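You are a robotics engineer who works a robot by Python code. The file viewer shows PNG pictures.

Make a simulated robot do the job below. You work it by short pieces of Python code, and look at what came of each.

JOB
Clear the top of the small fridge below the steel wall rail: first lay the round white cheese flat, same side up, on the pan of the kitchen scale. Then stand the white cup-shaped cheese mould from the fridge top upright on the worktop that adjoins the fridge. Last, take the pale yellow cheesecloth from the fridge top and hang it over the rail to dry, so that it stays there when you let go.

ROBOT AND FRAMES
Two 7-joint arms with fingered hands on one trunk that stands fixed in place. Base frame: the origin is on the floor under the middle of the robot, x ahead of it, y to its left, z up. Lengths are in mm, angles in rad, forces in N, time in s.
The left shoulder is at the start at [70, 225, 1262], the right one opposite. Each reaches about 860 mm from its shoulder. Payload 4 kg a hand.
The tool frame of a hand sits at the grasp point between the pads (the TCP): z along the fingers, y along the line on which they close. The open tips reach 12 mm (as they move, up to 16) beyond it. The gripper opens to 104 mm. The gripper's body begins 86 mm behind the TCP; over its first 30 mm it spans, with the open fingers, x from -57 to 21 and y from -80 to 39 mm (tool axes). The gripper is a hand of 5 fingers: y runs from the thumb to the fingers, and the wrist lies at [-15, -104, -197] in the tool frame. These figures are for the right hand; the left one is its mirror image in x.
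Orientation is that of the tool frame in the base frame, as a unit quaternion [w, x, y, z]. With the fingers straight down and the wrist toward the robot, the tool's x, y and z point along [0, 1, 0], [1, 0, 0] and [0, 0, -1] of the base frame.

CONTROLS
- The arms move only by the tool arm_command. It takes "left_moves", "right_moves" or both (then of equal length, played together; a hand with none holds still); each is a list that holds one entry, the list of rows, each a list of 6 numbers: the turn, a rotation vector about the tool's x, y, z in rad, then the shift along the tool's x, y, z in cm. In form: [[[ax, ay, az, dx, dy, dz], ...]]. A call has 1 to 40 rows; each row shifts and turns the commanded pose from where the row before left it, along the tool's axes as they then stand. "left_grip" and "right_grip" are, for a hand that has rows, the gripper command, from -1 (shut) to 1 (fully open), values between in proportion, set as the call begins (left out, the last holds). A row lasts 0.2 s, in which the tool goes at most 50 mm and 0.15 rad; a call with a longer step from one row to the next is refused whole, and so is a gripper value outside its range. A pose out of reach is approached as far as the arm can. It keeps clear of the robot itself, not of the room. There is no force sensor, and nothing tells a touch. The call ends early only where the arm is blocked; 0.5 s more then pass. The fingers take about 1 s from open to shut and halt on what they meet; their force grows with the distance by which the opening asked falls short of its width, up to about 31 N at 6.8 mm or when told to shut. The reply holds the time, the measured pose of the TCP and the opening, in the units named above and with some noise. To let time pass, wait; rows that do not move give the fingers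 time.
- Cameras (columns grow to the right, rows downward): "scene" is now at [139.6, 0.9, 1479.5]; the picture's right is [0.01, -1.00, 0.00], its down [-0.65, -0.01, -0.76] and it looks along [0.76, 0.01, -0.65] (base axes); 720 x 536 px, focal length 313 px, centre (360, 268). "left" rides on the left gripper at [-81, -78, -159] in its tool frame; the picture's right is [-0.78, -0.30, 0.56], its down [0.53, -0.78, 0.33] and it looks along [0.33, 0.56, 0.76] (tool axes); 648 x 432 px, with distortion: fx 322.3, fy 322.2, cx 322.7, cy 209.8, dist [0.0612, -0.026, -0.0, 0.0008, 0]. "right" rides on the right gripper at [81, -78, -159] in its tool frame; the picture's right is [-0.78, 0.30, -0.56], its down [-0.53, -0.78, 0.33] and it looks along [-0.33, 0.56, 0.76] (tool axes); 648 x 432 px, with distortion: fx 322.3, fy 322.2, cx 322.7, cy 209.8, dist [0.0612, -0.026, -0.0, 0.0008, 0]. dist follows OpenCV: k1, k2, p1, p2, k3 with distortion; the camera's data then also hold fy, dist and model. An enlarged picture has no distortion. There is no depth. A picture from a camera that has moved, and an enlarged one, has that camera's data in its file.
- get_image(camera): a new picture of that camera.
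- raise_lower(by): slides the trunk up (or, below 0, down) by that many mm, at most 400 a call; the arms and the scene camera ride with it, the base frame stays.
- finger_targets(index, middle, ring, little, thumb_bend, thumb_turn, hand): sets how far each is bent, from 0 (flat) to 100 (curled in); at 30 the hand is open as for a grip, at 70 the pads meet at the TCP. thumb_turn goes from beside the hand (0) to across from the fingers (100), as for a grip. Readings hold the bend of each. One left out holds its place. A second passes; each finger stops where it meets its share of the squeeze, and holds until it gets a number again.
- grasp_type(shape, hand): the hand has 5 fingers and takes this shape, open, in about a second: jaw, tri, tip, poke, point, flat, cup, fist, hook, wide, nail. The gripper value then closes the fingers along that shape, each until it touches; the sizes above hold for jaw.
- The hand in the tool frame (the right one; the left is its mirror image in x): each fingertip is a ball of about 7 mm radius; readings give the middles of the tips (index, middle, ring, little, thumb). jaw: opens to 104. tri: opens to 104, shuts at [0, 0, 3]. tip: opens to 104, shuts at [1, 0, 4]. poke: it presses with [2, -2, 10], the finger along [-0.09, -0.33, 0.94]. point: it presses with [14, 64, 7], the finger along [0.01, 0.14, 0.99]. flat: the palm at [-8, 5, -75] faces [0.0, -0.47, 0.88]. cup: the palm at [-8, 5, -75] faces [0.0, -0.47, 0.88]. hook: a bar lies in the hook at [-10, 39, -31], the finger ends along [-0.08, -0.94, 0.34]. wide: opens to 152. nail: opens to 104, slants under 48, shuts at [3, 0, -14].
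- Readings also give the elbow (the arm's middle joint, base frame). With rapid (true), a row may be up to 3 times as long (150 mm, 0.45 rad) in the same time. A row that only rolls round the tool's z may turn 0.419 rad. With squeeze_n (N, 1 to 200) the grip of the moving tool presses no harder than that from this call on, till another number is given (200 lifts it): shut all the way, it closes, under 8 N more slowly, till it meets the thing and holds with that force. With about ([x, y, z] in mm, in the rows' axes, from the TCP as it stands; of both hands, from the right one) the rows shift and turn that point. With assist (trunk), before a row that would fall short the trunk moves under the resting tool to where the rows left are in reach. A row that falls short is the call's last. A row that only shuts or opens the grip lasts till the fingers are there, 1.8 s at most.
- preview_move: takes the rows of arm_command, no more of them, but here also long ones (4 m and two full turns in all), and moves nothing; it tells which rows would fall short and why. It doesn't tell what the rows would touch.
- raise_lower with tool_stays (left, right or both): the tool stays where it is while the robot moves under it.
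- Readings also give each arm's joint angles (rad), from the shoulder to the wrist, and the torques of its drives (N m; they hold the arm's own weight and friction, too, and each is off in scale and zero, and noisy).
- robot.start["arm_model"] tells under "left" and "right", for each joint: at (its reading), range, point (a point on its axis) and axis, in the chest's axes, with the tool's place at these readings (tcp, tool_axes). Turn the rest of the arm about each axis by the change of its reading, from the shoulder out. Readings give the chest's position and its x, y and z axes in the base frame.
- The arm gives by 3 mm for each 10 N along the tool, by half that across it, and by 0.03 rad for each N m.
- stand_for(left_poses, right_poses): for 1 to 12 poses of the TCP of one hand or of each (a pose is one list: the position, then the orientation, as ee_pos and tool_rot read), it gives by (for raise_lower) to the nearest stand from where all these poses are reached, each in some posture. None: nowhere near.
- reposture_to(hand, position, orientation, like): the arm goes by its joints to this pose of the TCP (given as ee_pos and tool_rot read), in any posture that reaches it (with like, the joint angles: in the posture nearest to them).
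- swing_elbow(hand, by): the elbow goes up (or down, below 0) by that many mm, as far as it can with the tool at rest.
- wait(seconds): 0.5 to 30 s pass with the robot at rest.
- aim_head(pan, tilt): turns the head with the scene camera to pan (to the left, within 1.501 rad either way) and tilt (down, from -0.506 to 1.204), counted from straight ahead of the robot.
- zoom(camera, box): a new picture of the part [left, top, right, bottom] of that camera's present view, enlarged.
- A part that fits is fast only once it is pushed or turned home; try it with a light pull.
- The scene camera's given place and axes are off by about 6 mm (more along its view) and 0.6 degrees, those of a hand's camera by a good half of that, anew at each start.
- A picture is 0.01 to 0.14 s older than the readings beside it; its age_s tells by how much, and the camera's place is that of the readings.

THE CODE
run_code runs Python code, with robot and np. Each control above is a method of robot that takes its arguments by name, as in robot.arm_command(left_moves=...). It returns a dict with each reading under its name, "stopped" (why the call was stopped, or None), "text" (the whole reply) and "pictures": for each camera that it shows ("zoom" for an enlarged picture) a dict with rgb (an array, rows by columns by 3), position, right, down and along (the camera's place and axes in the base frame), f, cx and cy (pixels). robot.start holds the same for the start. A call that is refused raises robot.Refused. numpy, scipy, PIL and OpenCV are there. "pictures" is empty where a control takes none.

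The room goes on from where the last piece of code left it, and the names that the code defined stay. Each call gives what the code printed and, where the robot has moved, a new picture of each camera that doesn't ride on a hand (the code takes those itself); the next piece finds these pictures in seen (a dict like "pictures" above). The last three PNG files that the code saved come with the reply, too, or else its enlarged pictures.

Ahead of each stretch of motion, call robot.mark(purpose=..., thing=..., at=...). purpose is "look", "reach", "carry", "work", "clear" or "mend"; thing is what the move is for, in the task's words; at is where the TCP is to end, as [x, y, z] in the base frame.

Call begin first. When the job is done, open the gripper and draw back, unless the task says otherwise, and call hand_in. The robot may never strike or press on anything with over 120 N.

Request:
begin()

```text
The code runs in /workdir/runs/start0.
time: 0.0
left_ee_pos: [376.3, 232.2, 1586.7]
left_tool_rot: [0.002, 0.707, 0.707, -0.001]
left_gripper_width: 103.7
left_shape: jaw
left_bend: [30.0, 30.0, 30.0, 30.0, 30.0, 97.0]
left_fingertips: [[-6.4, 57.7, 3.7], [11.3, 59.2, 5.3], [27.8, 60.3, 0.6], [42.8, 56.6, -18.9], [0.6, -59.0, 2.2]]
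left_joint angles: [-0.237, 2.56, 1.321, 1.15, 2.042, -1.929, 0.585]
left_joint torques: [7.93, 3.98, 2.07, -2.81, -0.59, 0.5, 0.26]
left_elbow: [141.4, 390.6, 1541.0]
right_ee_pos: [413.1, -154.4, 1541.0]
right_tool_rot: [0.0, 0.707, 0.708, 0.0]
right_gripper_width: 103.4
right_shape: jaw
right_bend: [30.0, 30.0, 30.0, 30.0, 30.0, 97.0]
right_fingertips: [[6.4, 57.9, 2.7], [-11.0, 58.7, 4.5], [-28.3, 58.6, 0.7], [-42.9, 56.7, -18.6], [0.2, -59.4, 2.0]]
right_joint angles: [2.55, 0.508, -1.353, 1.29, 1.766, -2.011, 0.859]
right_joint torques: [9.36, -1.6, 2.97, -2.91, -0.57, 0.53, 0.1]
right_elbow: [232.6, -368.4, 1511.8]
trunk travel left (down, up): [-757.0, 183.0]
chest position: [-0.1, -1.0, 1261.6]
chest axes: [[1.0, 0.0, -0.0002], [0.0, 1.0, 0.0], [0.0002, 0.0, 1.0]]
head pan, tilt: [0.009, 0.702]
at 0 s; pictures: scene
```

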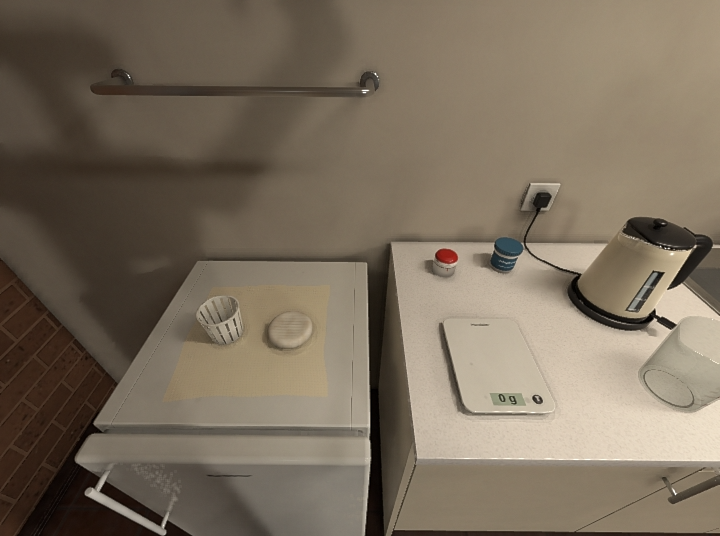

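```python
import json
from PIL import Image
s=robot.start
for k,v in s.items():
    if k not in('pictures','text'): print(k,v)
print({k:v for k,v in s['pictures']['scene'].items() if k!='rgb'})
def save(p,n): Image.fromarray(np.asarray(p['rgb']).astype('uint8')).save(n)
z=robot.zoom(camera='scene',box=[150,250,370,414]); z0=z['pictures']['zoom'];save(z0,'z0.png'); print({k:v for k,v in z0.items() if k!='rgb'})
for c in('left','right'):
    r=robot.get_image(camera=c);p=r['pictures'][c];globals()['p0'+c]=p;save(p,c+'.png');print({k:v for k,v in p.items() if k!='rgb'})
```

```text
stopped None
time 0.0
left_ee_pos [376.3, 232.2, 1586.7]
left_tool_rot [0.002, 0.707, 0.707, -0.001]
left_gripper_width 103.7
left_shape jaw
left_bend [30.0, 30.0, 30.0, 30.0, 30.0, 97.0]
left_fingertips [[-6.4, 57.7, 3.7], [11.3, 59.2, 5.3], [27.8, 60.3, 0.6], [42.8, 56.6, -18.9], [0.6, -59.0, 2.2]]
left_joint angles [-0.237, 2.56, 1.321, 1.15, 2.042, -1.929, 0.585]
left_joint torques [7.93, 3.98, 2.07, -2.81, -0.59, 0.5, 0.26]
left_elbow [141.4, 390.6, 1541.0]
right_ee_pos [413.1, -154.4, 1541.0]
right_tool_rot [0.0, 0.707, 0.708, 0.0]
right_gripper_width 103.4
right_shape jaw
right_bend [30.0, 30.0, 30.0, 30.0, 30.0, 97.0]
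right_fingertips [[6.4, 57.9, 2.7], [-11.0, 58.7, 4.5], [-28.3, 58.6, 0.7], [-42.9, 56.7, -18.6], [0.2, -59.4, 2.0]]
right_joint angles [2.55, 0.508, -1.353, 1.29, 1.766, -2.011, 0.859]
right_joint torques [9.36, -1.6, 2.97, -2.91, -0.57, 0.53, 0.1]
right_elbow [232.6, -368.4, 1511.8]
trunk travel left (down, up) [-757.0, 183.0]
chest position [-0.1, -1.0, 1261.6]
chest axes [[1.0, 0.0, -0.0002], [0.0, 1.0, 0.0], [0.0002, 0.0, 1.0]]
head pan, tilt [0.009, 0.702]
arm_model {'left': {'at': [-0.23702, 2.56005, 1.32121, 1.15035, 2.04134, -1.92789, 0.58486], 'range': [[-1.15192, 2.96706], [-0.40143, 2.56563], [-2.56563, 2.56563], [0.03491, 2.51327], [-2.86234, 2.86234], [-2.00713, 2.00713], [-3.00197, 3.00197]], 'point': [[69.8, 155.0, 0.1], [69.8, 225.0, 0.1], [89.2, 279.3, 80.5], [141.8, 390.1, 277.3], [183.4, 355.6, 362.9], [270.5, 247.0, 521.2], [303.7, 247.0, 477.3]], 'axis': [[0.0, -1.0, 0.0], [0.9721, 0.0, -0.2346], [-0.196, -0.5494, -0.8123], [0.9101, 0.2065, -0.3593], [-0.4133, 0.515, -0.751], [-0.4393, -0.8351, -0.3309], [-0.6028, 0.001, 0.7979]], 'slides': [False, False, False, False, False, False, False], 'tcp': [375.2, 231.8, 324.1], 'tool_axes': [[-0.0013, 1.0, -0.0022], [1.0, 0.0013, 0.0012], [0.0012, -0.0022, -1.0]]}, 'right': {'at': [2.5508, 0.50807, -1.35246, 1.29032, 1.76592, -2.0101, 0.85888], 'range': [[-1.15192, 2.96706], [-0.40143, 2.56563], [-2.56563, 2.56563], [0.03491, 2.51327], [-2.86234, 2.86234], [-2.00713, 2.00713], [-3.00197, 3.00197]], 'point': [[69.8, -155.0, 0.1], [69.8, -225.0, 0.1], [118.0, -273.2, 71.9], [232.1, -368.5, 249.8], [262.4, -314.6, 329.9], [307.9, -170.2, 476.6], [341.1, -170.2, 432.7]], 'axis': [[0.0, -1.0, 0.0], [0.8305, 0.0, -0.557], [0.4866, -0.4865, 0.7256], [-0.8695, -0.1892, 0.4562], [0.216, 0.685, 0.6958], [0.6043, -0.6535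, 0.4557], [0.6022, 0.0002, -0.7983]], 'slides': [False, False, False, False, False, False, False], 'tcp': [412.5, -155.2, 279.4], 'tool_axes': [[0.0001, 1.0, 0.0003], [1.0, -0.0001, 0.0005], [0.0005, 0.0003, -1.0]]}}
{'position': array([1.3960e+02, 9.0000e-01, 1.4795e+03]), 'right': array([ 0.0093, -1.    ,  0.    ]), 'down': array([-0.6451, -0.006 , -0.7641]), 'along': array([ 0.7641,  0.0071, -0.6451]), 'f': 312.7, 'cx': 360.0, 'cy': 268.0, 'age_s': 0.038}
{'position': array([1.3960e+02, 9.0000e-01, 1.4795e+03]), 'right': array([ 0.0093, -1.    ,  0.    ]), 'down': array([-0.6451, -0.006 , -0.7641]), 'along': array([ 0.7641,  0.0071, -0.6451]), 'f': 1021.9, 'cx': 686.8, 'cy': 58.8, 'age_s': 0.038}
{'position': array([ 296.9,  151.3, 1744. ]), 'right': array([-0.2945, -0.7778, -0.5553]), 'down': array([-0.7768,  0.5333, -0.335 ]), 'along': array([ 0.5567,  0.3327, -0.7613]), 'f': 322.3, 'cx': 322.7, 'cy': 209.8, 'fy': 322.2, 'dist': array([ 0.0612, -0.026 , -0.    ,  0.0008,  0.    ]), 'model': 'radial', 'age_s': 0.023}
{'position': array([ 335.8,  -74.6, 1700.3]), 'right': array([ 0.2971, -0.7756,  0.5569]), 'down': array([-0.7762, -0.5359, -0.3321]), 'along': array([ 0.556 , -0.3337, -0.7613]), 'f': 322.3, 'cx': 322.7, 'cy': 209.8, 'fy': 322.2, 'dist': array([ 0.0612, -0.026 , -0.    ,  0.0008,  0.    ]), 'model': 'radial', 'age_s': 0.046}
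at 0 s; pictures: z0.png, left.png, right.png
```

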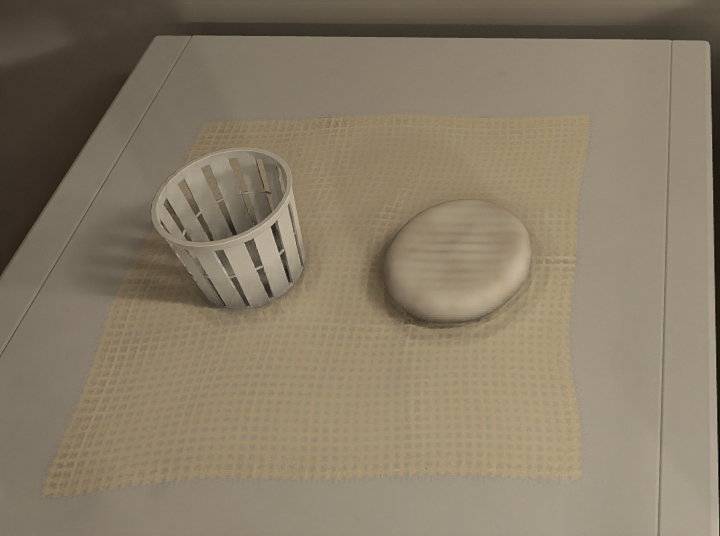

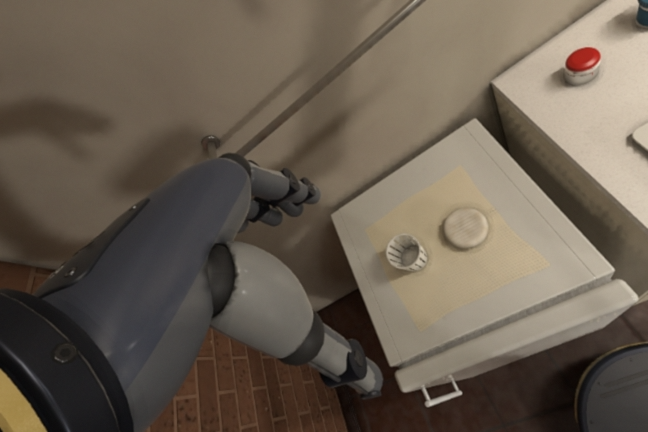

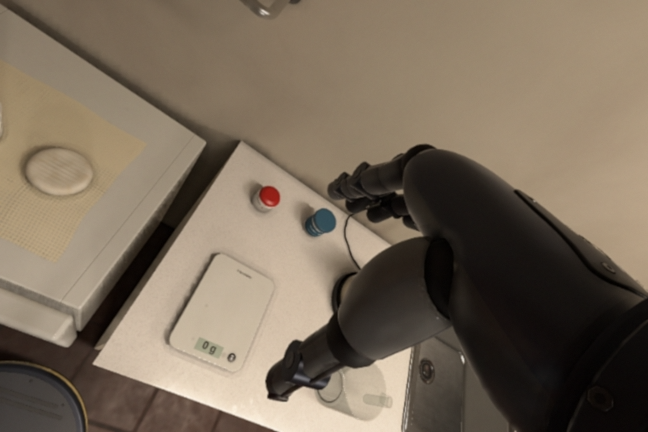

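```python
import cv2
from scipy.spatial.transform import Rotation as Rot
def ray(p,u,v):
    if 'dist' in p and p['dist'] is not None and np.any(p['dist']):
        K=np.array([[p['f'],0,p['cx']],[0,p.get('fy',p['f']),p['cy']],[0,0,1]])
        x,y=cv2.undistortPoints(np.array([[[u,v]]],float),K,np.array(p['dist'],float))[0,0]
    else: x,y=(u-p['cx'])/p['f'],(v-p['cy'])/p.get('fy',p['f'])
    d=np.array(p['along'])+x*np.array(p['right'])+y*np.array(p['down'])
    return np.array(p['position'],float),d/np.linalg.norm(d)
def onz(p,u,v,z):
    o,d=ray(p,u,v);return o+d*(z-o[2])/d[2]
def onx(p,u,v,x):
    o,d=ray(p,u,v);return o+d*(x-o[0])/d[0]
def tri(*obs):
    A=np.zeros((3,3));b=np.zeros(3);R=[ray(*o) for o in obs]
    for o,d in R:
        M=np.eye(3)-np.outer(d,d);A+=M;b+=M@o
    X=np.linalg.solve(A,b)
    return X.round(1),[round(float(np.linalg.norm(np.cross(X-o,d))),1) for o,d in R]
def proj(p,X):
    X=np.atleast_2d(np.array(X,float))-np.array(p['position'])
    c=np.stack([X@p['right'],X@p['down'],X@p['along']],1)
    x,y=c[:,0]/c[:,2],c[:,1]/c[:,2]
    if 'dist' in p and p['dist'] is not None:
        k1,k2,p1,p2,k3=p['dist'];r2=x*x+y*y;q=1+k1*r2+k2*r2*r2
        x,y=x*q+2*p1*x*y+p2*(r2+2*x*x),y*q+p1*(r2+2*y*y)+2*p2*x*y
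    return np.stack([p['cx']+p['f']*x,p['cy']+p.get('fy',p['f'])*y],1)
def zoom(c,box,n=None):
    z=robot.zoom(camera=c,box=box)['pictures']['zoom']
    if n: save(z,n)
    return z
zl=zoom('left',[320,110,650-2,410],'zl.png')
zr=zoom('right',[0,110,330,390],'zr.png')
zs=zoom('scene',[370,220,650,470],'zs.png')
for z in(zl,zr,zs):print(z['rgb'].shape,z['f'],z['cx'],z['cy'],z['along'])
```

```text
(436, 648, 3) 475.3 169.4 146.3 [ 0.5567  0.3327 -0.7613]
(436, 648, 3) 508.1 511.6 156.4 [ 0.556  -0.3337 -0.7613]
(536, 720, 3) 670.4 38.4 102.9 [ 0.7641  0.0071 -0.6451]
at 0 s; pictures: zl.png, zr.png, zs.png
```

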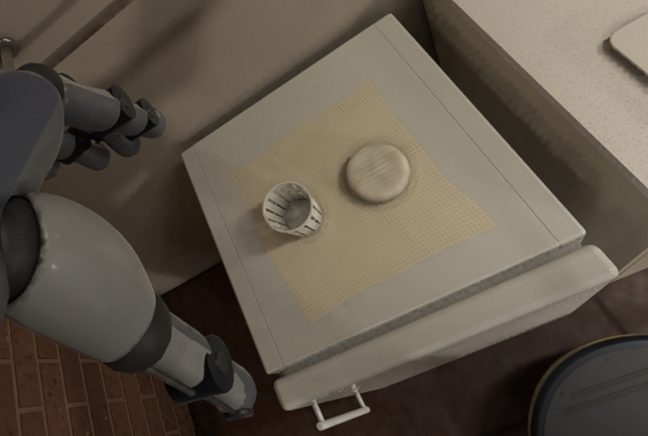

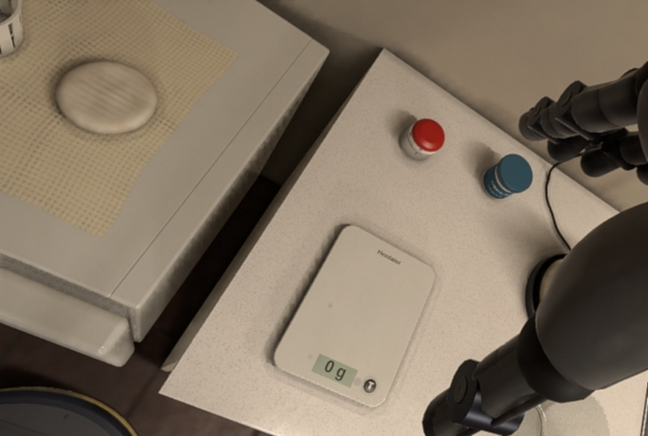

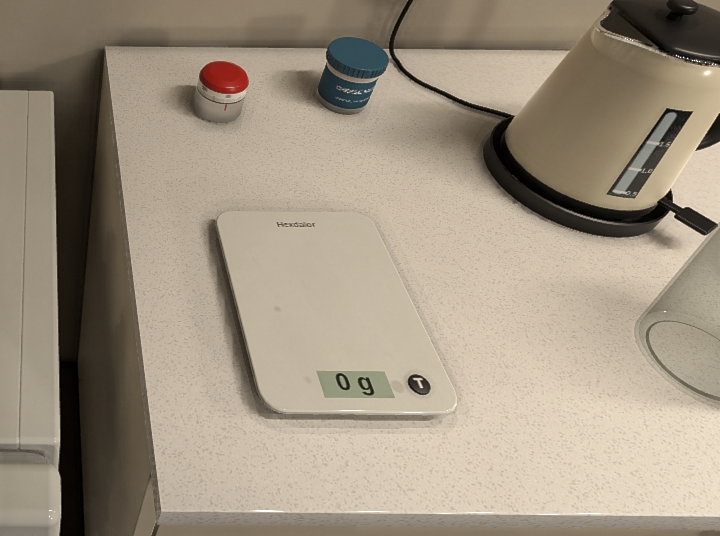

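```python
S=s['pictures']['scene']
print('cloth back right',tri((z0,590,115),(zl,370,81),(zr,236,54)))
print('cloth front right',tri((z0,582,478),(zl,496,226),(zr,102,236)))
print('cloth front left',tri((z0,41,497),(zl,311,323)))
print('cloth back left',tri((z0,204,122),(zl,233,174)))
print('fridge back right',tri((z0,710,42),(zl,391,14),(zr,329,51)))
print('fridge back left',tri((z0,156,36),(zl,182,154)))
print('cheese top',tri((z0,459,251),(zl,379,171),(zr,105,94)))
print('mould rim',tri((z0,222,198),(zl,287,207)))
print('worktop back left',tri((zs,105,46),(zr,384,48),(p0left,491,82)))
print('worktop front left',tri((zs,160,512),(zr,160,392)))
print('scale T',tri((zs,419,384),(zr,370,386)))
print('scale logo',tri((zs,296,225),(zr,389,257)))
print('timer top',tri((zs,224,74),(zr,428,133),(p0left,583,57)))
za=zoom('scene',[70,30,230,150],'za.png');zb=zoom('scene',[270,30,430,150],'zb.png');zc=zoom('left',[170,0,450,190],'zc.png')
```

```text
cloth back right (array([799.9,  90. , 858.2]), [3.2, 2.9, 1.6])
cloth front right (array([465.5,  67.9, 851.4]), [3.2, 1.8, 3.2])
cloth front left (array([446.7, 403.6, 862. ]), [1.9, 1.9])
cloth back left (array([776.6, 420. , 869.7]), [4.2, 4.2])
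fridge back right (array([914.7, -19. , 847.8]), [4.5, 3.6, 3.9])
fridge back left (array([898. , 513.9, 865.5]), [2.7, 2.7])
cheese top (array([619.5, 169. , 891.8]), [3.3, 3.3, 2.9])
mould rim (array([623.3, 330.4, 941.9]), [2.0, 2.0])
worktop back left (array([948.2, -95. , 907.9]), [5.5, 5.0, 4.3])
worktop front left (array([331.9, -97.3, 899.6]), [5.7, 5.7])
scale T (array([ 428.8, -334. ,  915.2]), [6.0, 6.0])
scale logo (array([ 608.8, -277.4,  911.7]), [4.7, 4.7])
timer top (array([ 808.8, -231.8,  966.1]), [6.2, 2.8, 4.8])
at 0 s; pictures: za.png, zb.png, zc.png
```

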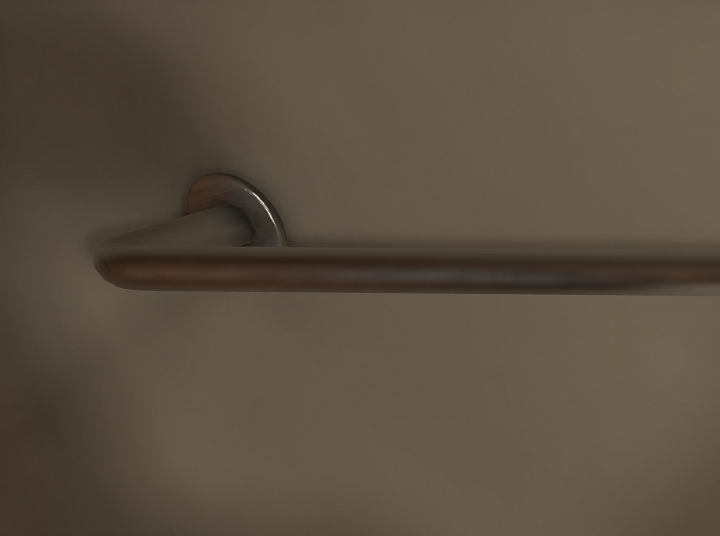

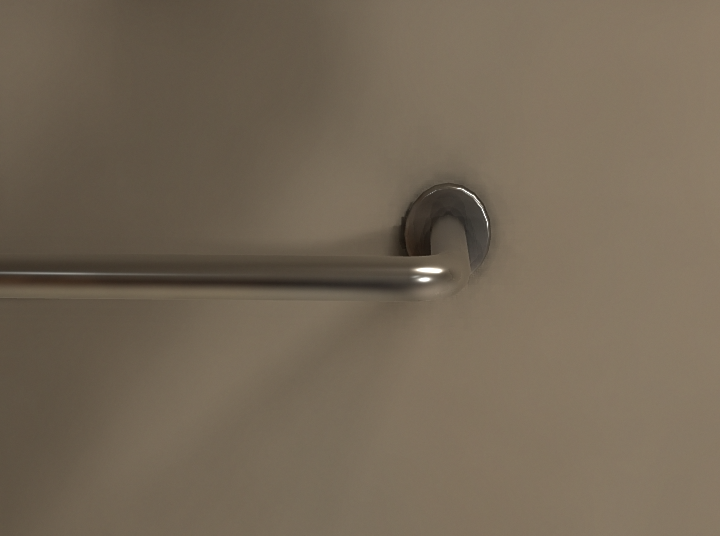

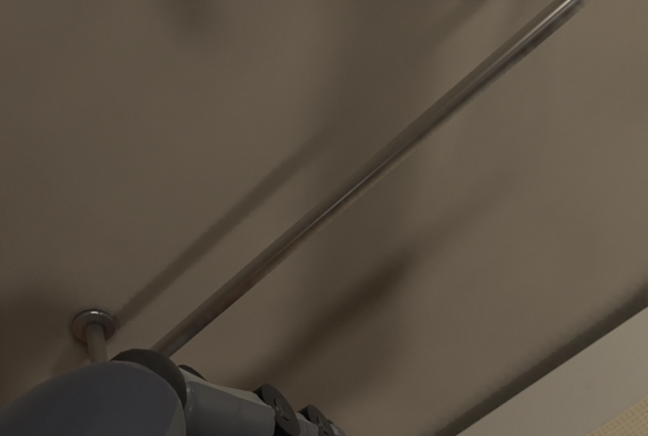

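```python
zd=zoom('right',[220,0,340,80],'zd.png')
print('left flange',tri((za,236,222),(zc,94,324)))
def plane(p,a,b):
    o,d1=ray(p,*a);_,d2=ray(p,*b);n=np.cross(d1,d2);return o,n/np.linalg.norm(n)
o,n=plane(zc,(170,345),(570,5))
for p,uv in((za,(150,269)),(za,(700,273)),(zb,(10,275)),(zb,(400,278))):
    o2,d=ray(p,*uv);t=((o-o2)@n)/(d@n);print(o2+t*d)
print(onx(zb,447,229,950),onx(za,236,222,950))
ze=zoom('scene',[250,295,330,365],'ze.png');zf=zoom('scene',[180,285,260,355],'zf.png')
```

```text
left flange (array([ 939.2,  536.5, 1350.9]), [2.2, 2.2])
[ 833.02555579  514.83638536 1349.46671547]
[ 834.69448871  271.92471163 1348.01193274]
[ 835.68670308  182.17350916 1347.19779687]
[ 836.9915525     9.46532669 1346.07636268]
[ 950.          -12.91925423 1346.44789782] [ 950.          546.42953691 1348.67869812]
at 0 s; pictures: zd.png, ze.png, zf.png
```

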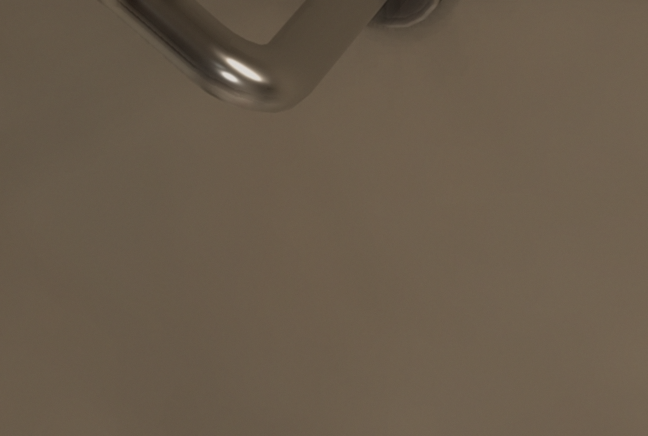

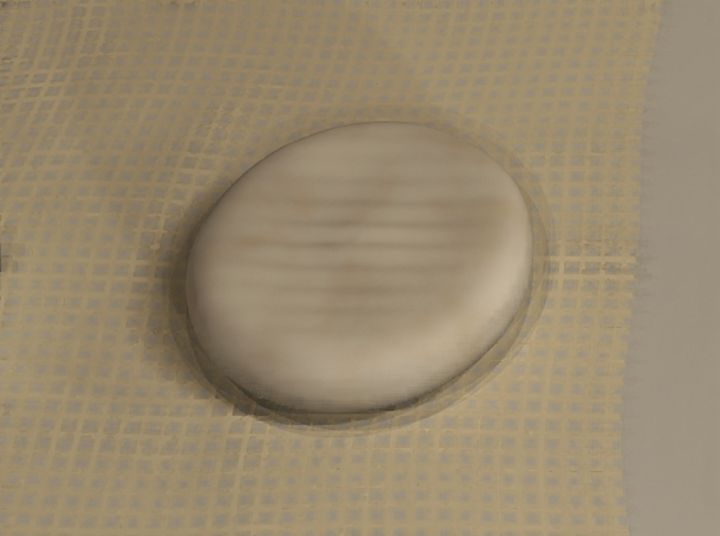

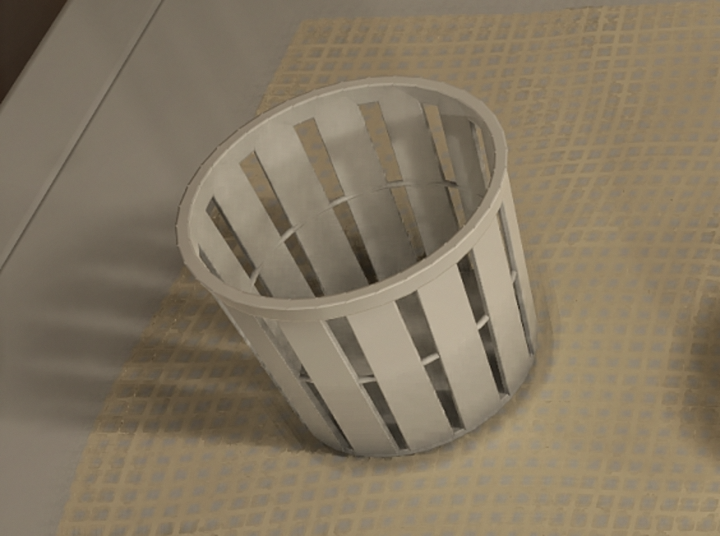

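```python
from scipy.optimize import least_squares
def corr(p,c):
    q=dict(p);R=Rot.from_rotvec(c[3:6]).as_matrix()
    q['position']=np.array(p['position'])+c[:3]
    for k in('right','down','along'): q[k]=R@np.array(p[k])
    return q
cam={id(x):0 for x in(S,z0,zs,za,zb,ze,zf)};cam.update({id(x):1 for x in(p0left,zl,zc)});cam.update({id(x):2 for x in(p0right,zr,zd)})
pts={'cBR':('c',[(z0,590,115),(zl,370,81),(zr,236,54)]),
'cFR':('c',[(z0,582,478),(zl,496,226),(zr,102,236)]),
'cFL':('c',[(z0,41,497),(zl,311,323)]),
'cBL':('c',[(z0,204,122),(zl,233,174)]),
'fBR':('f',[(z0,710,42),(zl,391,14),(zr,329,51)]),
'fBL':('f',[(z0,156,36),(zl,182,154)]),
'cheese':(None,[(z0,459,251),(zl,379,171),(zr,105,94)]),
'mould':(None,[(z0,222,198),(zl,287,207)]),
'wBL':('w',[(zs,105,46),(zr,384,48),(p0left,491,82)]),
'wFL':('w',[(zs,160,512),(zr,160,392)]),
'T':('s',[(zs,419,384),(zr,370,386)]),
'logo':('s',[(zs,296,225),(zr,389,257)]),
'timer':(None,[(zs,224,74),(zr,428,133),(p0left,583,57)]),
'blue':(None,[(zs,357,53),(zr,514,172)]),
'flange':(None,[(za,236,222),(zc,94,324)]),
'corner':(None,[(zb,448,277),(zd,270,82)])}
names=list(pts)
x0=np.concatenate([np.zeros(18),[855,900,915]]+[tri(*pts[n][1])[0] for n in names])
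def res(x):
    C=x[:18].reshape(3,6);H=dict(f=x[18],c=x[18]+2,w=x[19],s=x[20]);P=x[21:].reshape(-1,3);r=[]
    for i,sg in enumerate((1,.6,.6)):
        r+=list(C[i,:3]/(4*sg))+list(C[i,3:]/(0.007*sg))
    for n,X in zip(names,P):
        g,obs=pts[n]
        if g: r.append((X[2]-H[g])/1.0)
        for p,u,v in obs:
            q=corr(p,C[cam[id(p)]]);e=(proj(q,X)[0]-[u,v])/p['f']*320/0.7;r+=list(e)
    return np.array(r)
sol=least_squares(res,x0,x_scale=np.r_[[1,1,1,.001,.001,.001]*3,np.ones(len(x0)-18)])
C=sol.x[:18].reshape(3,6);print(C.round(4),sol.x[18:21],sol.cost)
for n,X in zip(names,sol.x[21:].reshape(-1,3)):print(n,X.round(1))
print(np.sqrt(np.diag(np.linalg.inv(sol.jac.T@sol.jac)))[18:42].round(1))
```

```text
[[-2.5458e+00 -2.2718e+00  4.3967e+00 -7.6000e-03  3.8000e-03 -1.4000e-03]
 [-3.7450e-01  4.8400e-01  1.7881e+00  1.3000e-03 -2.4000e-03  3.1000e-03]
 [ 1.2910e+00  3.3390e-01 -3.3709e+00 -6.0000e-04  3.0000e-04 -3.4000e-03]] [836.8295009  895.49957117 919.75912644] 14.547111666712157
cBR [813.2  89.6 839. ]
cFR [469.5  66.4 838.6]
cFL [452.8 412.4 838.8]
cBL [799.1 433.  839. ]
fBR [924.3 -22.  836.7]
fBL [923.2 529.  836.9]
cheese [626.8 170.1 877.4]
mould [634.5 336.2 923. ]
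wBL [960.3 -99.3 895.5]
wFL [ 331.5 -101.3  895.5]
T [ 426.1 -336.2  919.9]
logo [ 603.2 -279.2  919.7]
timer [ 814.5 -236.9  960.3]
blue [ 832.1 -405.6  981.8]
flange [ 957.7  548.6 1344.2]
corner [ 862.4  -16.6 1342.9]
[13.6 12.6 11.6  9.3  3.4 13.6  4.3  3.  13.6  4.3  7.1 13.6  9.3  7.4
 13.6 11.1  3.6 13.6 11.3  9.  13.6  6.4  3.7 13. ]
at 0 s; pictures: none, as the robot has not moved
```

```python
def fitcircle(P):
    P=np.array(P)[:,:2];A=np.c_[2*P,np.ones(len(P))];x=np.linalg.lstsq(A,(P**2).sum(1),rcond=None)[0]
    r=np.sqrt(x[2]+x[0]**2+x[1]**2);return x[:2].round(1),round(2*r,1),(np.linalg.norm(P-x[:2],axis=1)-r).round(1)
zeC,zfC,zsC=[corr(p,C[0]) for p in(ze,zf,zs)]
chpx=[(187,285),(205,220),(270,157),(380,122),(470,143),(525,200),(532,265),(500,335),(420,397),(320,413),(230,380),(195,335)]
print('cheese',fitcircle([onz(zeC,u,v,860) for u,v in chpx]))
rimpx=[(177,230),(200,165),(280,103),(390,76),(470,95),(507,155),(495,195),(430,265),(300,308),(215,290)]
print('rim',fitcircle([onz(zfC,u,v,923) for u,v in rimpx]))
print('bottom',fitcircle([onz(zfC,u,v,840) for u,v in[(330,449),(380,458),(440,446),(500,408),(535,360)]]))
print('scale',[onz(zsC,u,v,918).round() for u,v in[(213,211),(366,210),(464,413),(262,411),(318,371),(389,372)]])
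from scipy.spatial.transform import Slerp
def q2R(q): return Rot.from_quat([q[1],q[2],q[3],q[0]])
def R2q(R): q=R.as_quat();return [float(q[3]),float(q[0]),float(q[1]),float(q[2])]
DOWN=Rot.from_matrix(np.array([[0,1,0],[1,0,0],[0,0,-1.]]).T)
def ori(yaw=0,tilt=0,roll=0):
    # yaw about base z; tilt swings the fingers forward (wrist back); roll about the tool z
    return Rot.from_euler('z',yaw,degrees=True)*Rot.from_euler('y',-tilt,degrees=True)*DOWN*Rot.from_euler('z',roll,degrees=True)
def pose(p,R): return [float(a) for a in p]+R2q(R)
print(robot.stand_for(left_poses=[pose([632,335,905],ori(0,15)),pose([695,-165,965],ori(-32,15)),pose([530,390,850],ori(0,0))],right_poses=[pose([627,170,860],ori(30)),pose([530,-290,940],ori(10)),pose([545,90,850],ori(0))])['text'])
cmd={h:(np.array(s[h+'_ee_pos'],float),q2R(s[h+'_tool_rot'])) for h in('left','right')}
def torows(start,poses):
    p,R=start;rows=[]
    for p2,R2 in poses:
        rows.append([float(a) for a in np.r_[(R.inv()*R2).as_rotvec(),R.inv().apply(np.array(p2)-p)/10]]);p,R=np.array(p2,float),R2
    return rows
def path(start,wps,step=42,rstep=0.12,n=None,ease=True,smooth=True):
    from scipy.interpolate import PchipInterpolator
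    P=np.array([start[0]]+[w[0] for w in wps],float);Rs=[start[1]]+[w[1] for w in wps]
    L=np.array([max(np.linalg.norm(P[i+1]-P[i])/step,(Rs[i].inv()*Rs[i+1]).magnitude()/rstep,1e-3) for i in range(len(wps))])
    t=np.r_[0,np.cumsum(L)]
    f=PchipInterpolator(t,P) if smooth and len(wps)>1 else (lambda x:np.stack([np.interp(x,t,P[:,k]) for k in range(3)],-1))
    sl=Slerp(t,Rot.concatenate(Rs))
    m=n or max(1,int(np.ceil(t[-1]))+(1 if ease else 0))
    while True:
        w=np.ones(m)
        if ease and m>=4: w[0]=w[-1]=0.5
        tt=np.clip(np.cumsum(w)/w.sum()*t[-1],0,t[-1])
        out=[(np.array(f(x)),sl(x)) for x in tt];rows=np.array(torows(start,out))
        if n or(np.linalg.norm(rows[:,3:],axis=1).max()<4.9 and np.linalg.norm(rows[:,:3],axis=1).max()<0.147): return out
        m+=1
ps=path(cmd['right'],[([520,20,1200],ori(20)),([627,170,980],ori(30)),([627,170,860],ori(30))])
print(len(ps));print(robot.preview_move(right_moves=[torows(cmd['right'],ps)])['text'])
ps=path(cmd['left'],[([520,330,1200],ori(0,10)),([632,335,1000],ori(0,15)),([632,335,905],ori(0,15))])
print(len(ps));print(robot.preview_move(left_moves=[torows(cmd['left'],ps)])['text'])
```

```text
cheese (array([632.4, 172.2]), np.float64(115.2), array([-1.9, -0.5,  0.8,  2.3,  0.2, -1.4, -1.9, -0.5,  2. ,  1.7,  0. ,
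       -1.1]))
rim (array([638.6, 337.4]), np.float64(96.6), array([-0.2,  0.4,  0.1, -0.2, -0.3,  0.4, -0.2,  0.2,  0. , -0.3]))
bottom (array([636.8, 336.6]), np.float64(79.4), array([-0.1,  0.1,  0.2, -0.3,  0.1]))
scale [array([ 622., -194.,  918.]), array([ 626., -363.,  918.]), array([ 402., -364.,  918.]), array([ 402., -193.,  918.]), array([ 439., -252.,  918.]), array([ 438., -315.,  918.])]
by: -100.0
21
every row is in reach
right fingertips at the last pose, as now bent (base frame): [[674.0, 203.0, 858.0], [684.0, 189.0, 857.0], [692.0, 174.0, 861.0], [698.0, 160.0, 880.0], [576.0, 140.0, 859.0]]
19
left hand would fall short: row 19 (row 19: joint 1, 2 at its end (1 is at the shoulder); short by 15.0 mm and 0.0 rad; another posture of the arm reaches the last pose; with assist the robot looks for a place from which the rows are in reach)
left fingertips at the last pose, as now bent (base frame): [[687.0, 330.0, 917.0], [689.0, 347.0, 916.0], [689.0, 364.0, 920.0], [681.0, 379.0, 938.0], [574.0, 336.0, 888.0]]
at 0 s; pictures: scene
```

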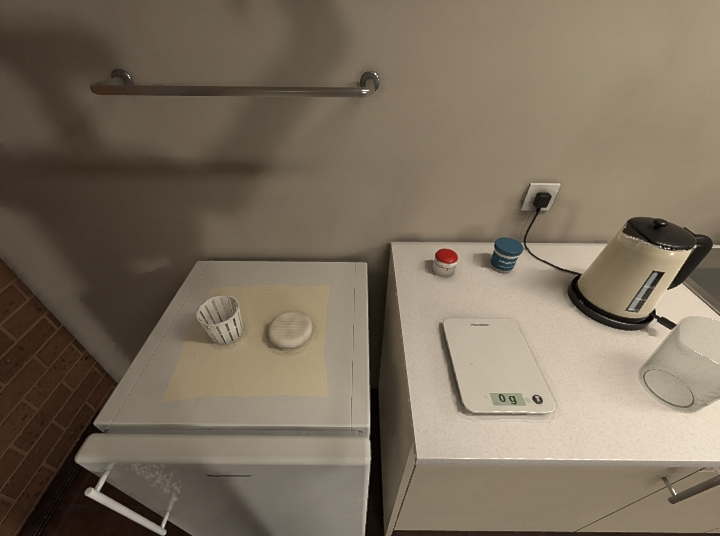

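```python
last={}
def upd(r,show=('left','right')):
    global last
    last=r
    for h in show: print(h,r[h+'_ee_pos'],r[h+'_tool_rot'],'w',r[h+'_gripper_width'],'j',r[h+'_joint angles'],'err',(np.array(r[h+'_ee_pos'])-cmd[h][0]).round(1),round((cmd[h][1].inv()*q2R(r[h+'_tool_rot'])).magnitude(),3))
    print('t',r['time'],'stopped',r['stopped'],'chest',r['chest position'])
def sync(r,hands=('left','right')):
    for h in hands: cmd[h]=(np.array(r[h+'_ee_pos'],float),q2R(r[h+'_tool_rot']))
def play(left=None,right=None,**kw):
    a={}
    if left: a['left_moves']=[torows(cmd['left'],left)]
    if right: a['right_moves']=[torows(cmd['right'],right)]
    r=robot.arm_command(**a,**kw)
    if left: cmd['left']=(np.array(left[-1][0],float),left[-1][1])
    if right: cmd['right']=(np.array(right[-1][0],float),right[-1][1])
    upd(r,[h for h,x in(('left',left),('right',right)) if x]);
    if r['stopped']: print(r['text'])
    return r
def prev(left=None,right=None):
    a={}
    if left: a['left_moves']=[torows(cmd['left'],left)]
    if right: a['right_moves']=[torows(cmd['right'],right)]
    t=robot.preview_move(**a)['text'];print(t);return 'every row is in reach' in t
def pic(c,n=None):
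    p=robot.get_image(camera=c)['pictures'][c]
    if n: save(p,n)
    return p
robot.mark(purpose='reach',thing='round white cheese',at=[628,171,865])
r=robot.raise_lower(by=-100);sync(r);upd(r)
r=robot.grasp_type(shape='wide',hand='right')
ps=path(cmd['right'],[([545,40,1200],ori(18)),([626,169,985],ori(30))])
if prev(right=ps):
    r=play(right=ps,right_grip=1)
    print(r['text'])
    p1r=pic('right','right.png');p1l=pic('left','left.png');S1=pic('scene');r1=r
```

```text
left [374.7, 232.2, 1486.1] [0.002, 0.707, 0.707, -0.001] w 103.7 j [-0.237, 2.56, 1.321, 1.15, 2.042, -1.929, 0.585] err [0. 0. 0.] 0.0
right [412.6, -155.2, 1441.6] [0.0, 0.707, 0.708, 0.0] w 103.4 j [2.552, 0.508, -1.353, 1.288, 1.766, -2.011, 0.859] err [0. 0. 0.] 0.0
t 1.8 stopped None chest [0.5, -0.0, 1162.6]
every row is in reach
right fingertips at the last pose, as now bent (base frame): [[695.0, 215.0, 998.0], [703.0, 200.0, 997.0], [712.0, 185.0, 1001.0], [712.0, 167.0, 1018.0], [555.0, 126.0, 999.0]]
right [627.0, 168.1, 983.8] [-0.001, 0.501, 0.865, -0.003] w 151.6 j [1.63, -0.11, -1.606, 1.025, 1.236, -1.056, 0.723] err [ 1.  -0.9 -1.2] 0.007
t 6.4 stopped None chest [-0.2, -1.6, 1164.9]
time: 6.4
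left_ee_pos: [375.8, 231.4, 1486.2]
left_tool_rot: [0.002, 0.707, 0.707, -0.001]
left_gripper_width: 103.7
left_shape: jaw
left_bend: [30.0, 30.0, 30.0, 30.0, 30.0, 97.0]
left_fingertips: [[-6.4, 57.7, 3.7], [11.3, 59.2, 5.3], [27.8, 60.3, 0.6], [42.8, 56.6, -18.9], [0.6, -59.0, 2.2]]
left_joint angles: [-0.237, 2.555, 1.321, 1.161, 2.042, -1.925, 0.59]
left_joint torques: [7.55, 3.5, 2.0, -2.77, -0.52, 0.55, 0.25]
left_elbow: [141.4, 390.7, 1437.9]
right_ee_pos: [627.0, 168.1, 983.8]
right_tool_rot: [-0.001, 0.501, 0.865, -0.003]
right_gripper_width: 151.6
right_shape: wide
right_bend: [14.0, 16.0, 13.0, 0.0, 0.0, 100.0]
right_fingertips: [[5.9, 81.9, -14.1], [-10.9, 82.6, -12.3], [-28.5, 84.4, -18.0], [-45.9, 78.5, -39.0], [-0.3, -83.1, -14.6]]
right_joint angles: [1.63, -0.11, -1.606, 1.025, 1.236, -1.056, 0.723]
right_joint torques: [18.09, 1.69, 5.33, -0.09, -0.56, 0.7, 0.12]
right_elbow: [396.3, -165.8, 1182.1]
right joints allow a turn about the tool's z of: [0.698, -1.047]
trunk travel left (down, up): [-657.0, 283.0]
chest position: [-0.2, -1.6, 1164.9]
chest axes: [[1.0, 0.0, 0.0001], [0.0, 1.0, -0.0002], [-0.0001, 0.0002, 1.0]]
head pan, tilt: [0.009, 0.702]
at 6 s; pictures: scene, right.png, left.png
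```

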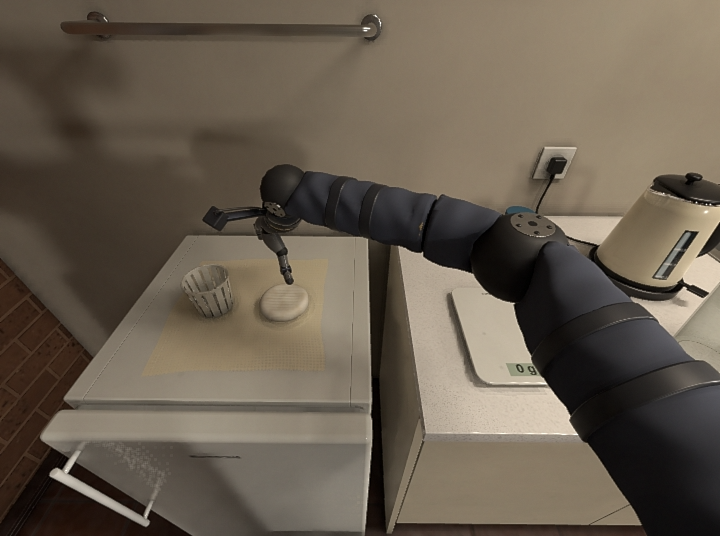

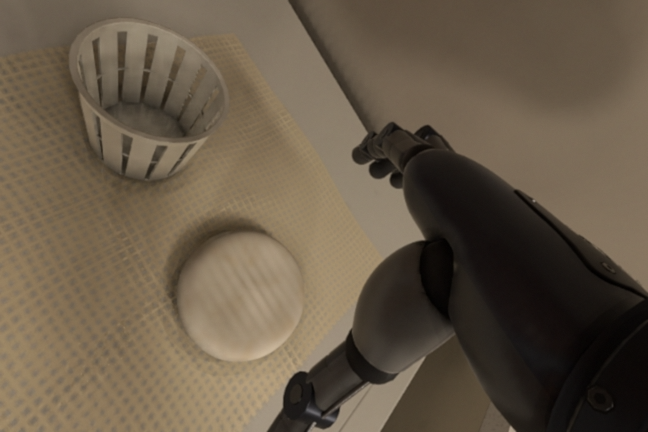

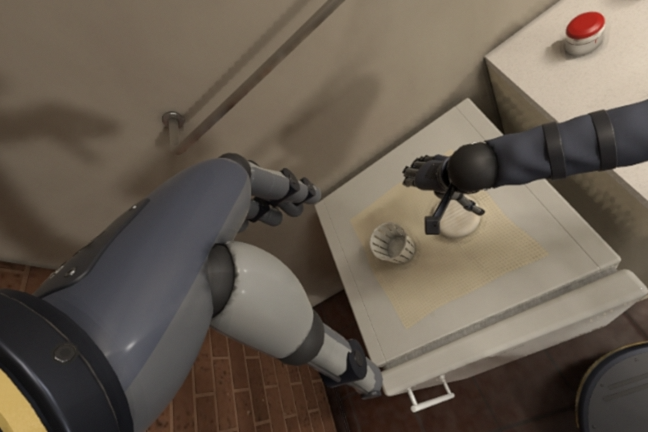

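```python
y1=zoom('right',[40,0,340,200],'y1.png');y2=zoom('right',[100,190,400,390],'y2.png');y3=zoom('scene',[130,215,380,400],'y3.png')
```

```text
at 6 s; pictures: y1.png, y2.png, y3.png
```

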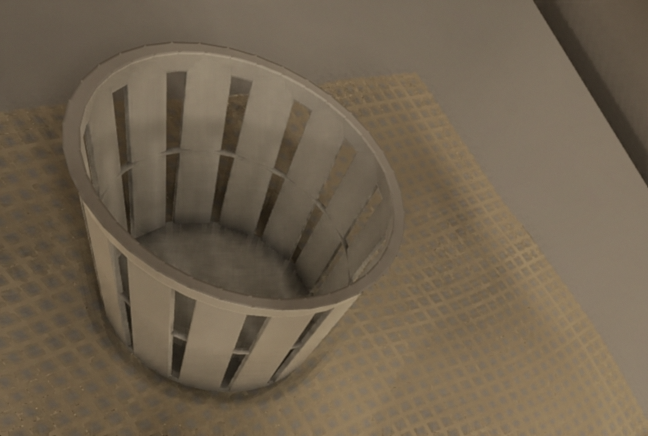

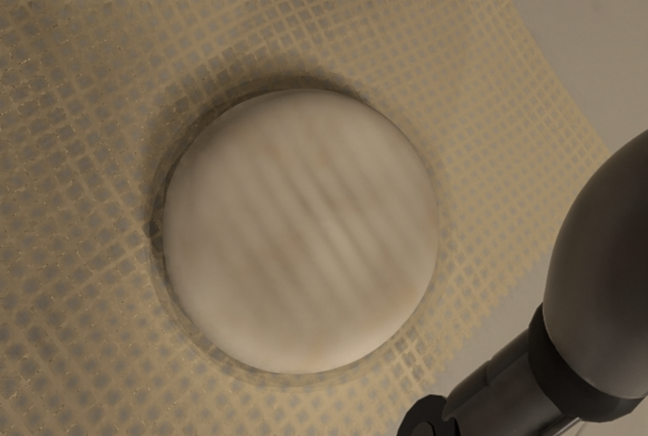

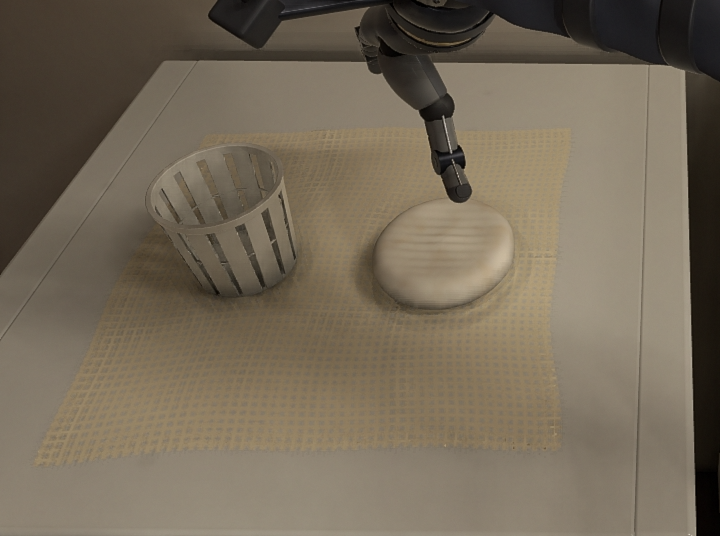

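```python
y4=zoom('left',[300,80,648,350],'y4.png');y5=zoom('scene',[40,0,200,119],'y5.png');y6=zoom('scene',[270,0,430,119],'y6.png')
```

```text
at 6 s; pictures: y4.png, y5.png, y6.png
```

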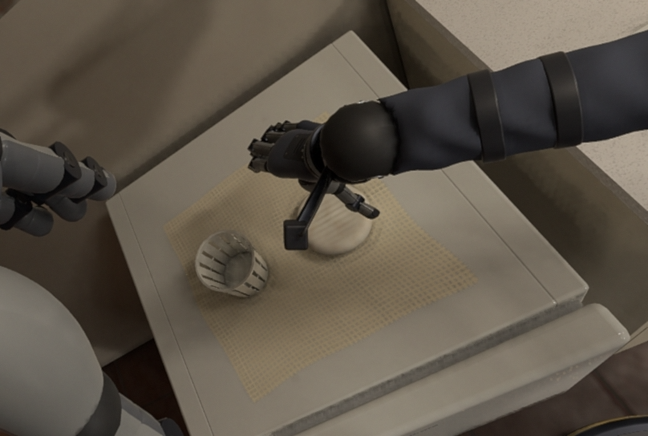

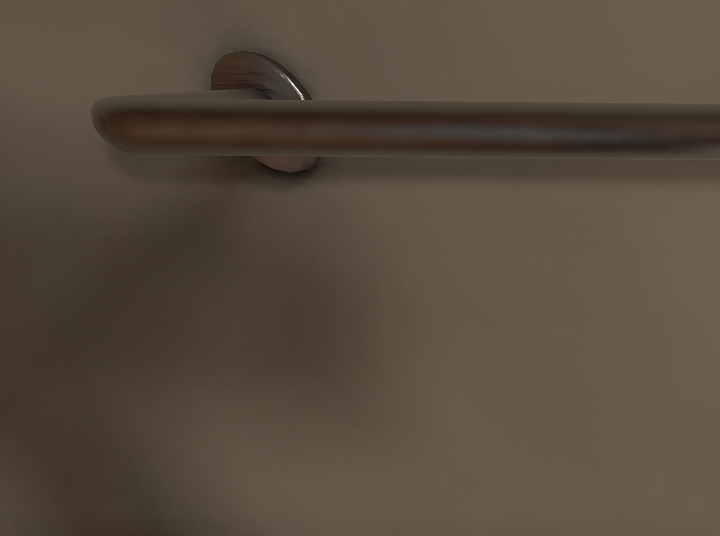

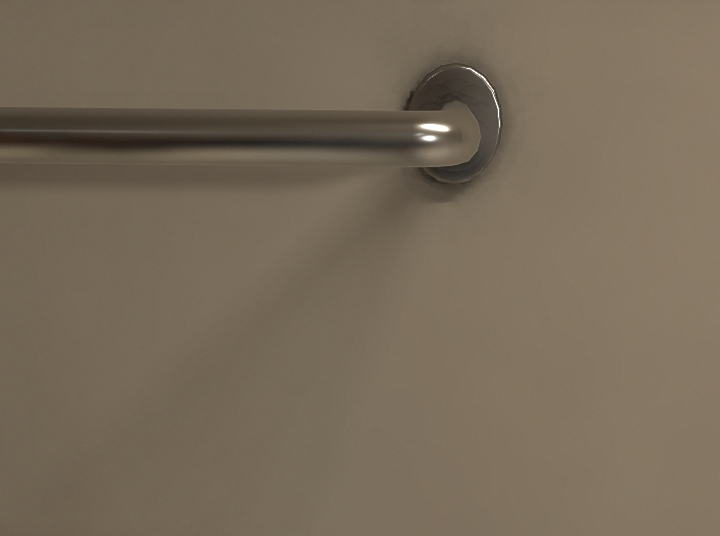

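```python
def corr(p,c):
    q=dict(p);B=np.array([p['right'],p['down'],p['along']]).T;B2=B@Rot.from_rotvec(c[3:6]).as_matrix()
    q['position']=np.array(p['position'])+B@c[:3]
    q['right'],q['down'],q['along']=B2.T
    return q
for x in(S1,y3,y5,y6):cam[id(x)]=0
for x in(p1l,y4):cam[id(x)]=1
for x in(p1r,y1,y2):cam[id(x)]=2
pts['cBR'][1].append((y3,571,128));pts['cFR'][1].extend([(y3,563,450),(y4,478,282)]);pts['cFL'][1].extend([(y3,33,466),(y4,254,402)])
pts['cBL'][1].extend([(y3,205,134),(y4,161,227),(y1,420,72)]);pts['fBR'][1].extend([(y3,684,67),(y4,352,31)]);pts['fBL'][1].extend([(y3,164,61)])
pts['flange'][1].extend([(y5,266,111),(p1l,173,119)]);pts['corner'][1].append((y6,452,137));pts['flangeR']=(None,[(zb,447,229),(y6,453,123)])
del pts['mould'],pts['cheese']
def tip(r,h,i): return np.array(r[h+'_ee_pos'])+q2R(r[h+'_tool_rot']).apply(r[h+'_fingertips'][i])
known=[(tip(r1,'right',4),[(y3,460,191),(y4,374,213)])]
circ={'rim':([637,337,923,48],[(zf,rimpx),(y1,[(63,135),(80,85),(120,53),(185,42),(260,58),(340,102),(390,165),(404,220),(385,268),(300,308),(200,293),(120,246),(78,192)]),(y3,[(146,203),(165,169),(200,149),(240,143),(275,155),(285,175),(268,204),(225,224),(180,227)])]),
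'bot':([637,337,840,39],[(zf,[(330,449),(380,458),(440,446),(500,408),(535,360)]),(y1,[(125,348),(160,375),(215,393),(260,389)]),(y3,[(205,292),(235,296),(270,288),(293,269)])])}
rail=[(za,150,269),(za,700,273),(zb,10,275),(zb,400,278),(zc,170,345),(zc,570,5),(y5,150,125),(y5,700,131),(y6,10,136),(y6,400,138),(zd,130,0),(p1l,195,135),(p1l,330,6)]
def BA():
    global C,G
    names=list(pts);cn=list(circ)
    x0=np.concatenate([np.zeros(18),[845,900,915,850,1345,950]]+[circ[c][0] for c in cn]+[tri(*pts[n][1])[0] if n!='flangeR' else [950,-13,1345] for n in names])
    def res(x):
        C=x[:18].reshape(3,6);H=dict(f=x[18],c=x[18]+2,w=x[19],s=x[20]);Q=x[24:24+4*len(cn)].reshape(-1,4);P=x[24+4*len(cn):].reshape(-1,3);r=[]
        cache={}
        def cc(p):
            if id(p) not in cache: cache[id(p)]=corr(p,C[cam[id(p)]])
            return cache[id(p)]
        for i,sg in enumerate((1,.6,.6)):
            r+=list(C[i,:3]/(np.array([3.5,3.5,6])*sg))+list(C[i,3:]/(0.007*sg))
        for n,X in zip(names,P):
            g,obs=pts[n]
            if g: r.append((X[2]-H[g])/1.0)
            if n in('flange','flangeR','corner'): r.append((X[2]-x[22])/1.5)
            if n in('flange','flangeR'): r.append((X[0]-x[23]+5)/3)
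            if n=='wBL': r.append((X[0]-x[23])/3)
            for p,u,v in obs: r+=list((proj(cc(p),X)[0]-[u,v])/p['f']*320/0.7)
        for X,obs in known:
            for p,u,v in obs: r+=list((proj(cc(p),X)[0]-[u,v])/p['f']*320/1.0)
        for c,q in zip(cn,Q):
            for p,L in circ[c][1]:
                for u,v in L: r.append((np.linalg.norm(onz(cc(p),u,v,q[2])[:2]-q[:2])-q[3])/1.5)
        for p,u,v in rail:
            o,d=ray(cc(p),u,v);n=np.cross(d,[0,1,0]);n/=np.linalg.norm(n);r.append((np.array([x[21],0,x[22]])-o)@n/2)
        return np.array(r)
    sol=least_squares(res,x0,x_scale=np.r_[[1,1,1,.001,.001,.001]*3,np.ones(len(x0)-18)],loss='soft_l1')
    C=sol.x[:18].reshape(3,6);sd=np.sqrt(np.diag(np.linalg.pinv(sol.jac.T@sol.jac)))
    print(C.round(4),sol.cost);print('fridge,worktop,scale,railx,railz,wall',sol.x[18:24].round(1),sd[18:24].round(1))
    G={}
    for c,q in zip(cn,sol.x[24:24+4*len(cn)].reshape(-1,4)):print(c,q.round(1));G[c]=q
    for n,X in zip(names,sol.x[24+4*len(cn):].reshape(-1,3)):print(n,X.round(1));G[n]=X
BA()
ch2=[(163,230),(180,165),(230,110),(300,89),(370,106),(420,160),(439,230),(420,305),(365,360),(300,374),(230,352),(180,300)]
ch3=[(374,262),(385,226),(415,204),(480,202),(508,222),(513,250),(497,282),(460,304),(425,307),(390,292)]
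for z in(850,855,860,865,870,875,880):
    print(z,[fitcircle([onz(corr(p,C[cam[id(p)]]),u,v,z) for u,v in L])[:2] for p,L in((ze,chpx),(y2,ch2),(y3,ch3))])
```

```text
[[ 1.8556e+00 -2.0621e+00 -4.6171e+00 -1.5000e-03  5.7000e-03 -3.5000e-03]
 [-9.0520e-01 -3.9540e-01 -4.0540e-01  4.0000e-04 -2.6000e-03 -2.8000e-03]
 [-2.4320e+00  6.9690e-01  4.7521e+00 -8.0000e-04 -8.0000e-04  2.4000e-03]] 22.595872292973237
fridge,worktop,scale,railx,railz,wall [ 845.5  901.6  924.6  839.  1348.3  955.5] [4.  5.5 5.8 3.9 2.6 5.2]
rim [630.3 331.2 935.6  47.6]
bot [631.2 331.8 852.1  39.5]
cBR [809.1  88.5 847.6]
cFR [467.4  66.  847.2]
cFL [451.3 408.4 847.6]
cBL [796.6 431.6 847.5]
fBR [917.6 -20.9 845.4]
fBL [917.9 524.4 845.6]
wBL [955.3 -97.8 901.7]
wFL [331.5 -99.6 901.5]
T [ 425.5 -332.6  924.7]
logo [ 601.1 -276.1  924.6]
timer [ 810.  -234.   966.5]
blue [ 825.9 -400.1  988.6]
flange [ 950.3  542.9 1348.4]
corner [ 852.4  -16.  1347.7]
flangeR [ 951.   -17.3 1348.4]
850 [(array([643.5, 176.2]), np.float64(117.5)), (array([638.1, 168.9]), np.float64(118.0)), (array([647.5, 178.1]), np.float64(118.9))]
855 [(array([639.5, 174.8]), np.float64(116.5)), (array([636.1, 169.4]), np.float64(116.0)), (array([642.8, 176.4]), np.float64(117.8))]
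860 [(array([635.6, 173.4]), np.float64(115.6)), (array([634.1, 170. ]), np.float64(113.9)), (array([638. , 174.7]), np.float64(116.7))]
865 [(array([631.6, 172. ]), np.float64(114.7)), (array([632.1, 170.5]), np.float64(111.9)), (array([633.2, 173.1]), np.float64(115.6))]
870 [(array([627.6, 170.6]), np.float64(113.7)), (array([630. , 171.1]), np.float64(109.8)), (array([628.5, 171.4]), np.float64(114.5))]
875 [(array([623.6, 169.2]), np.float64(112.8)), (array([628. , 171.6]), np.float64(107.8)), (array([623.7, 169.7]), np.float64(113.3))]
880 [(array([619.6, 167.8]), np.float64(111.9)), (array([626. , 172.2]), np.float64(105.8)), (array([618.9, 168.1]), np.float64(112.2))]
at 6 s; pictures: none, as the robot has not moved
```

```python
robot.mark(purpose='reach',thing='round white cheese',at=[629.5,174,868])
ps=path(cmd['right'],[([629.5,174,868],ori(30))],step=36)
if prev(right=ps):
    r=play(right=ps)
    r=play(right=[cmd['right']],right_grip=-1,squeeze_n=10)
    print(r['right_fingertips'],r['right_bend'],[tip(r,'right',i).round() for i in range(5)])
    p2r=pic('right','right.png');y7=zoom('scene',[200,220,370,360],'y7.png');r2=r
```

```text
every row is in reach
right fingertips at the last pose, as now bent (base frame): [[698.0, 220.0, 883.0], [708.0, 206.0, 882.0], [717.0, 191.0, 886.0], [721.0, 173.0, 908.0], [559.0, 132.0, 884.0]]
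right [629.9, 173.7, 868.5] [0.0, 0.502, 0.865, -0.002] w 151.6 j [1.421, -0.155, -1.653, 0.929, 1.063, -0.92, 0.745] err [ 0.4 -0.3  0.5] 0.006
t 7.8 stopped None chest [0.7, 0.8, 1159.7]
right [628.2, 172.8, 870.0] [-0.001, 0.502, 0.865, -0.002] w 101.8 j [1.422, -0.155, -1.653, 0.93, 1.065, -0.923, 0.747] err [-1.3 -1.2  2. ] 0.006
t 10.5 stopped None chest [-1.0, -0.1, 1160.4]
[[5.6, 55.5, 3.7], [-11.6, 54.7, 4.1], [-27.5, 50.9, 0.0], [-42.7, 49.3, -15.5], [-0.3, -60.9, 0.8]] [32.0, 33.0, 36.0, 38.0, 33.0, 97.0] [array([674., 205., 866.]), array([681., 190., 866.]), array([686., 174., 870.]), array([692., 160., 885.]), array([575., 142., 869.])]
at 11 s; pictures: scene, right.png, y7.png
```

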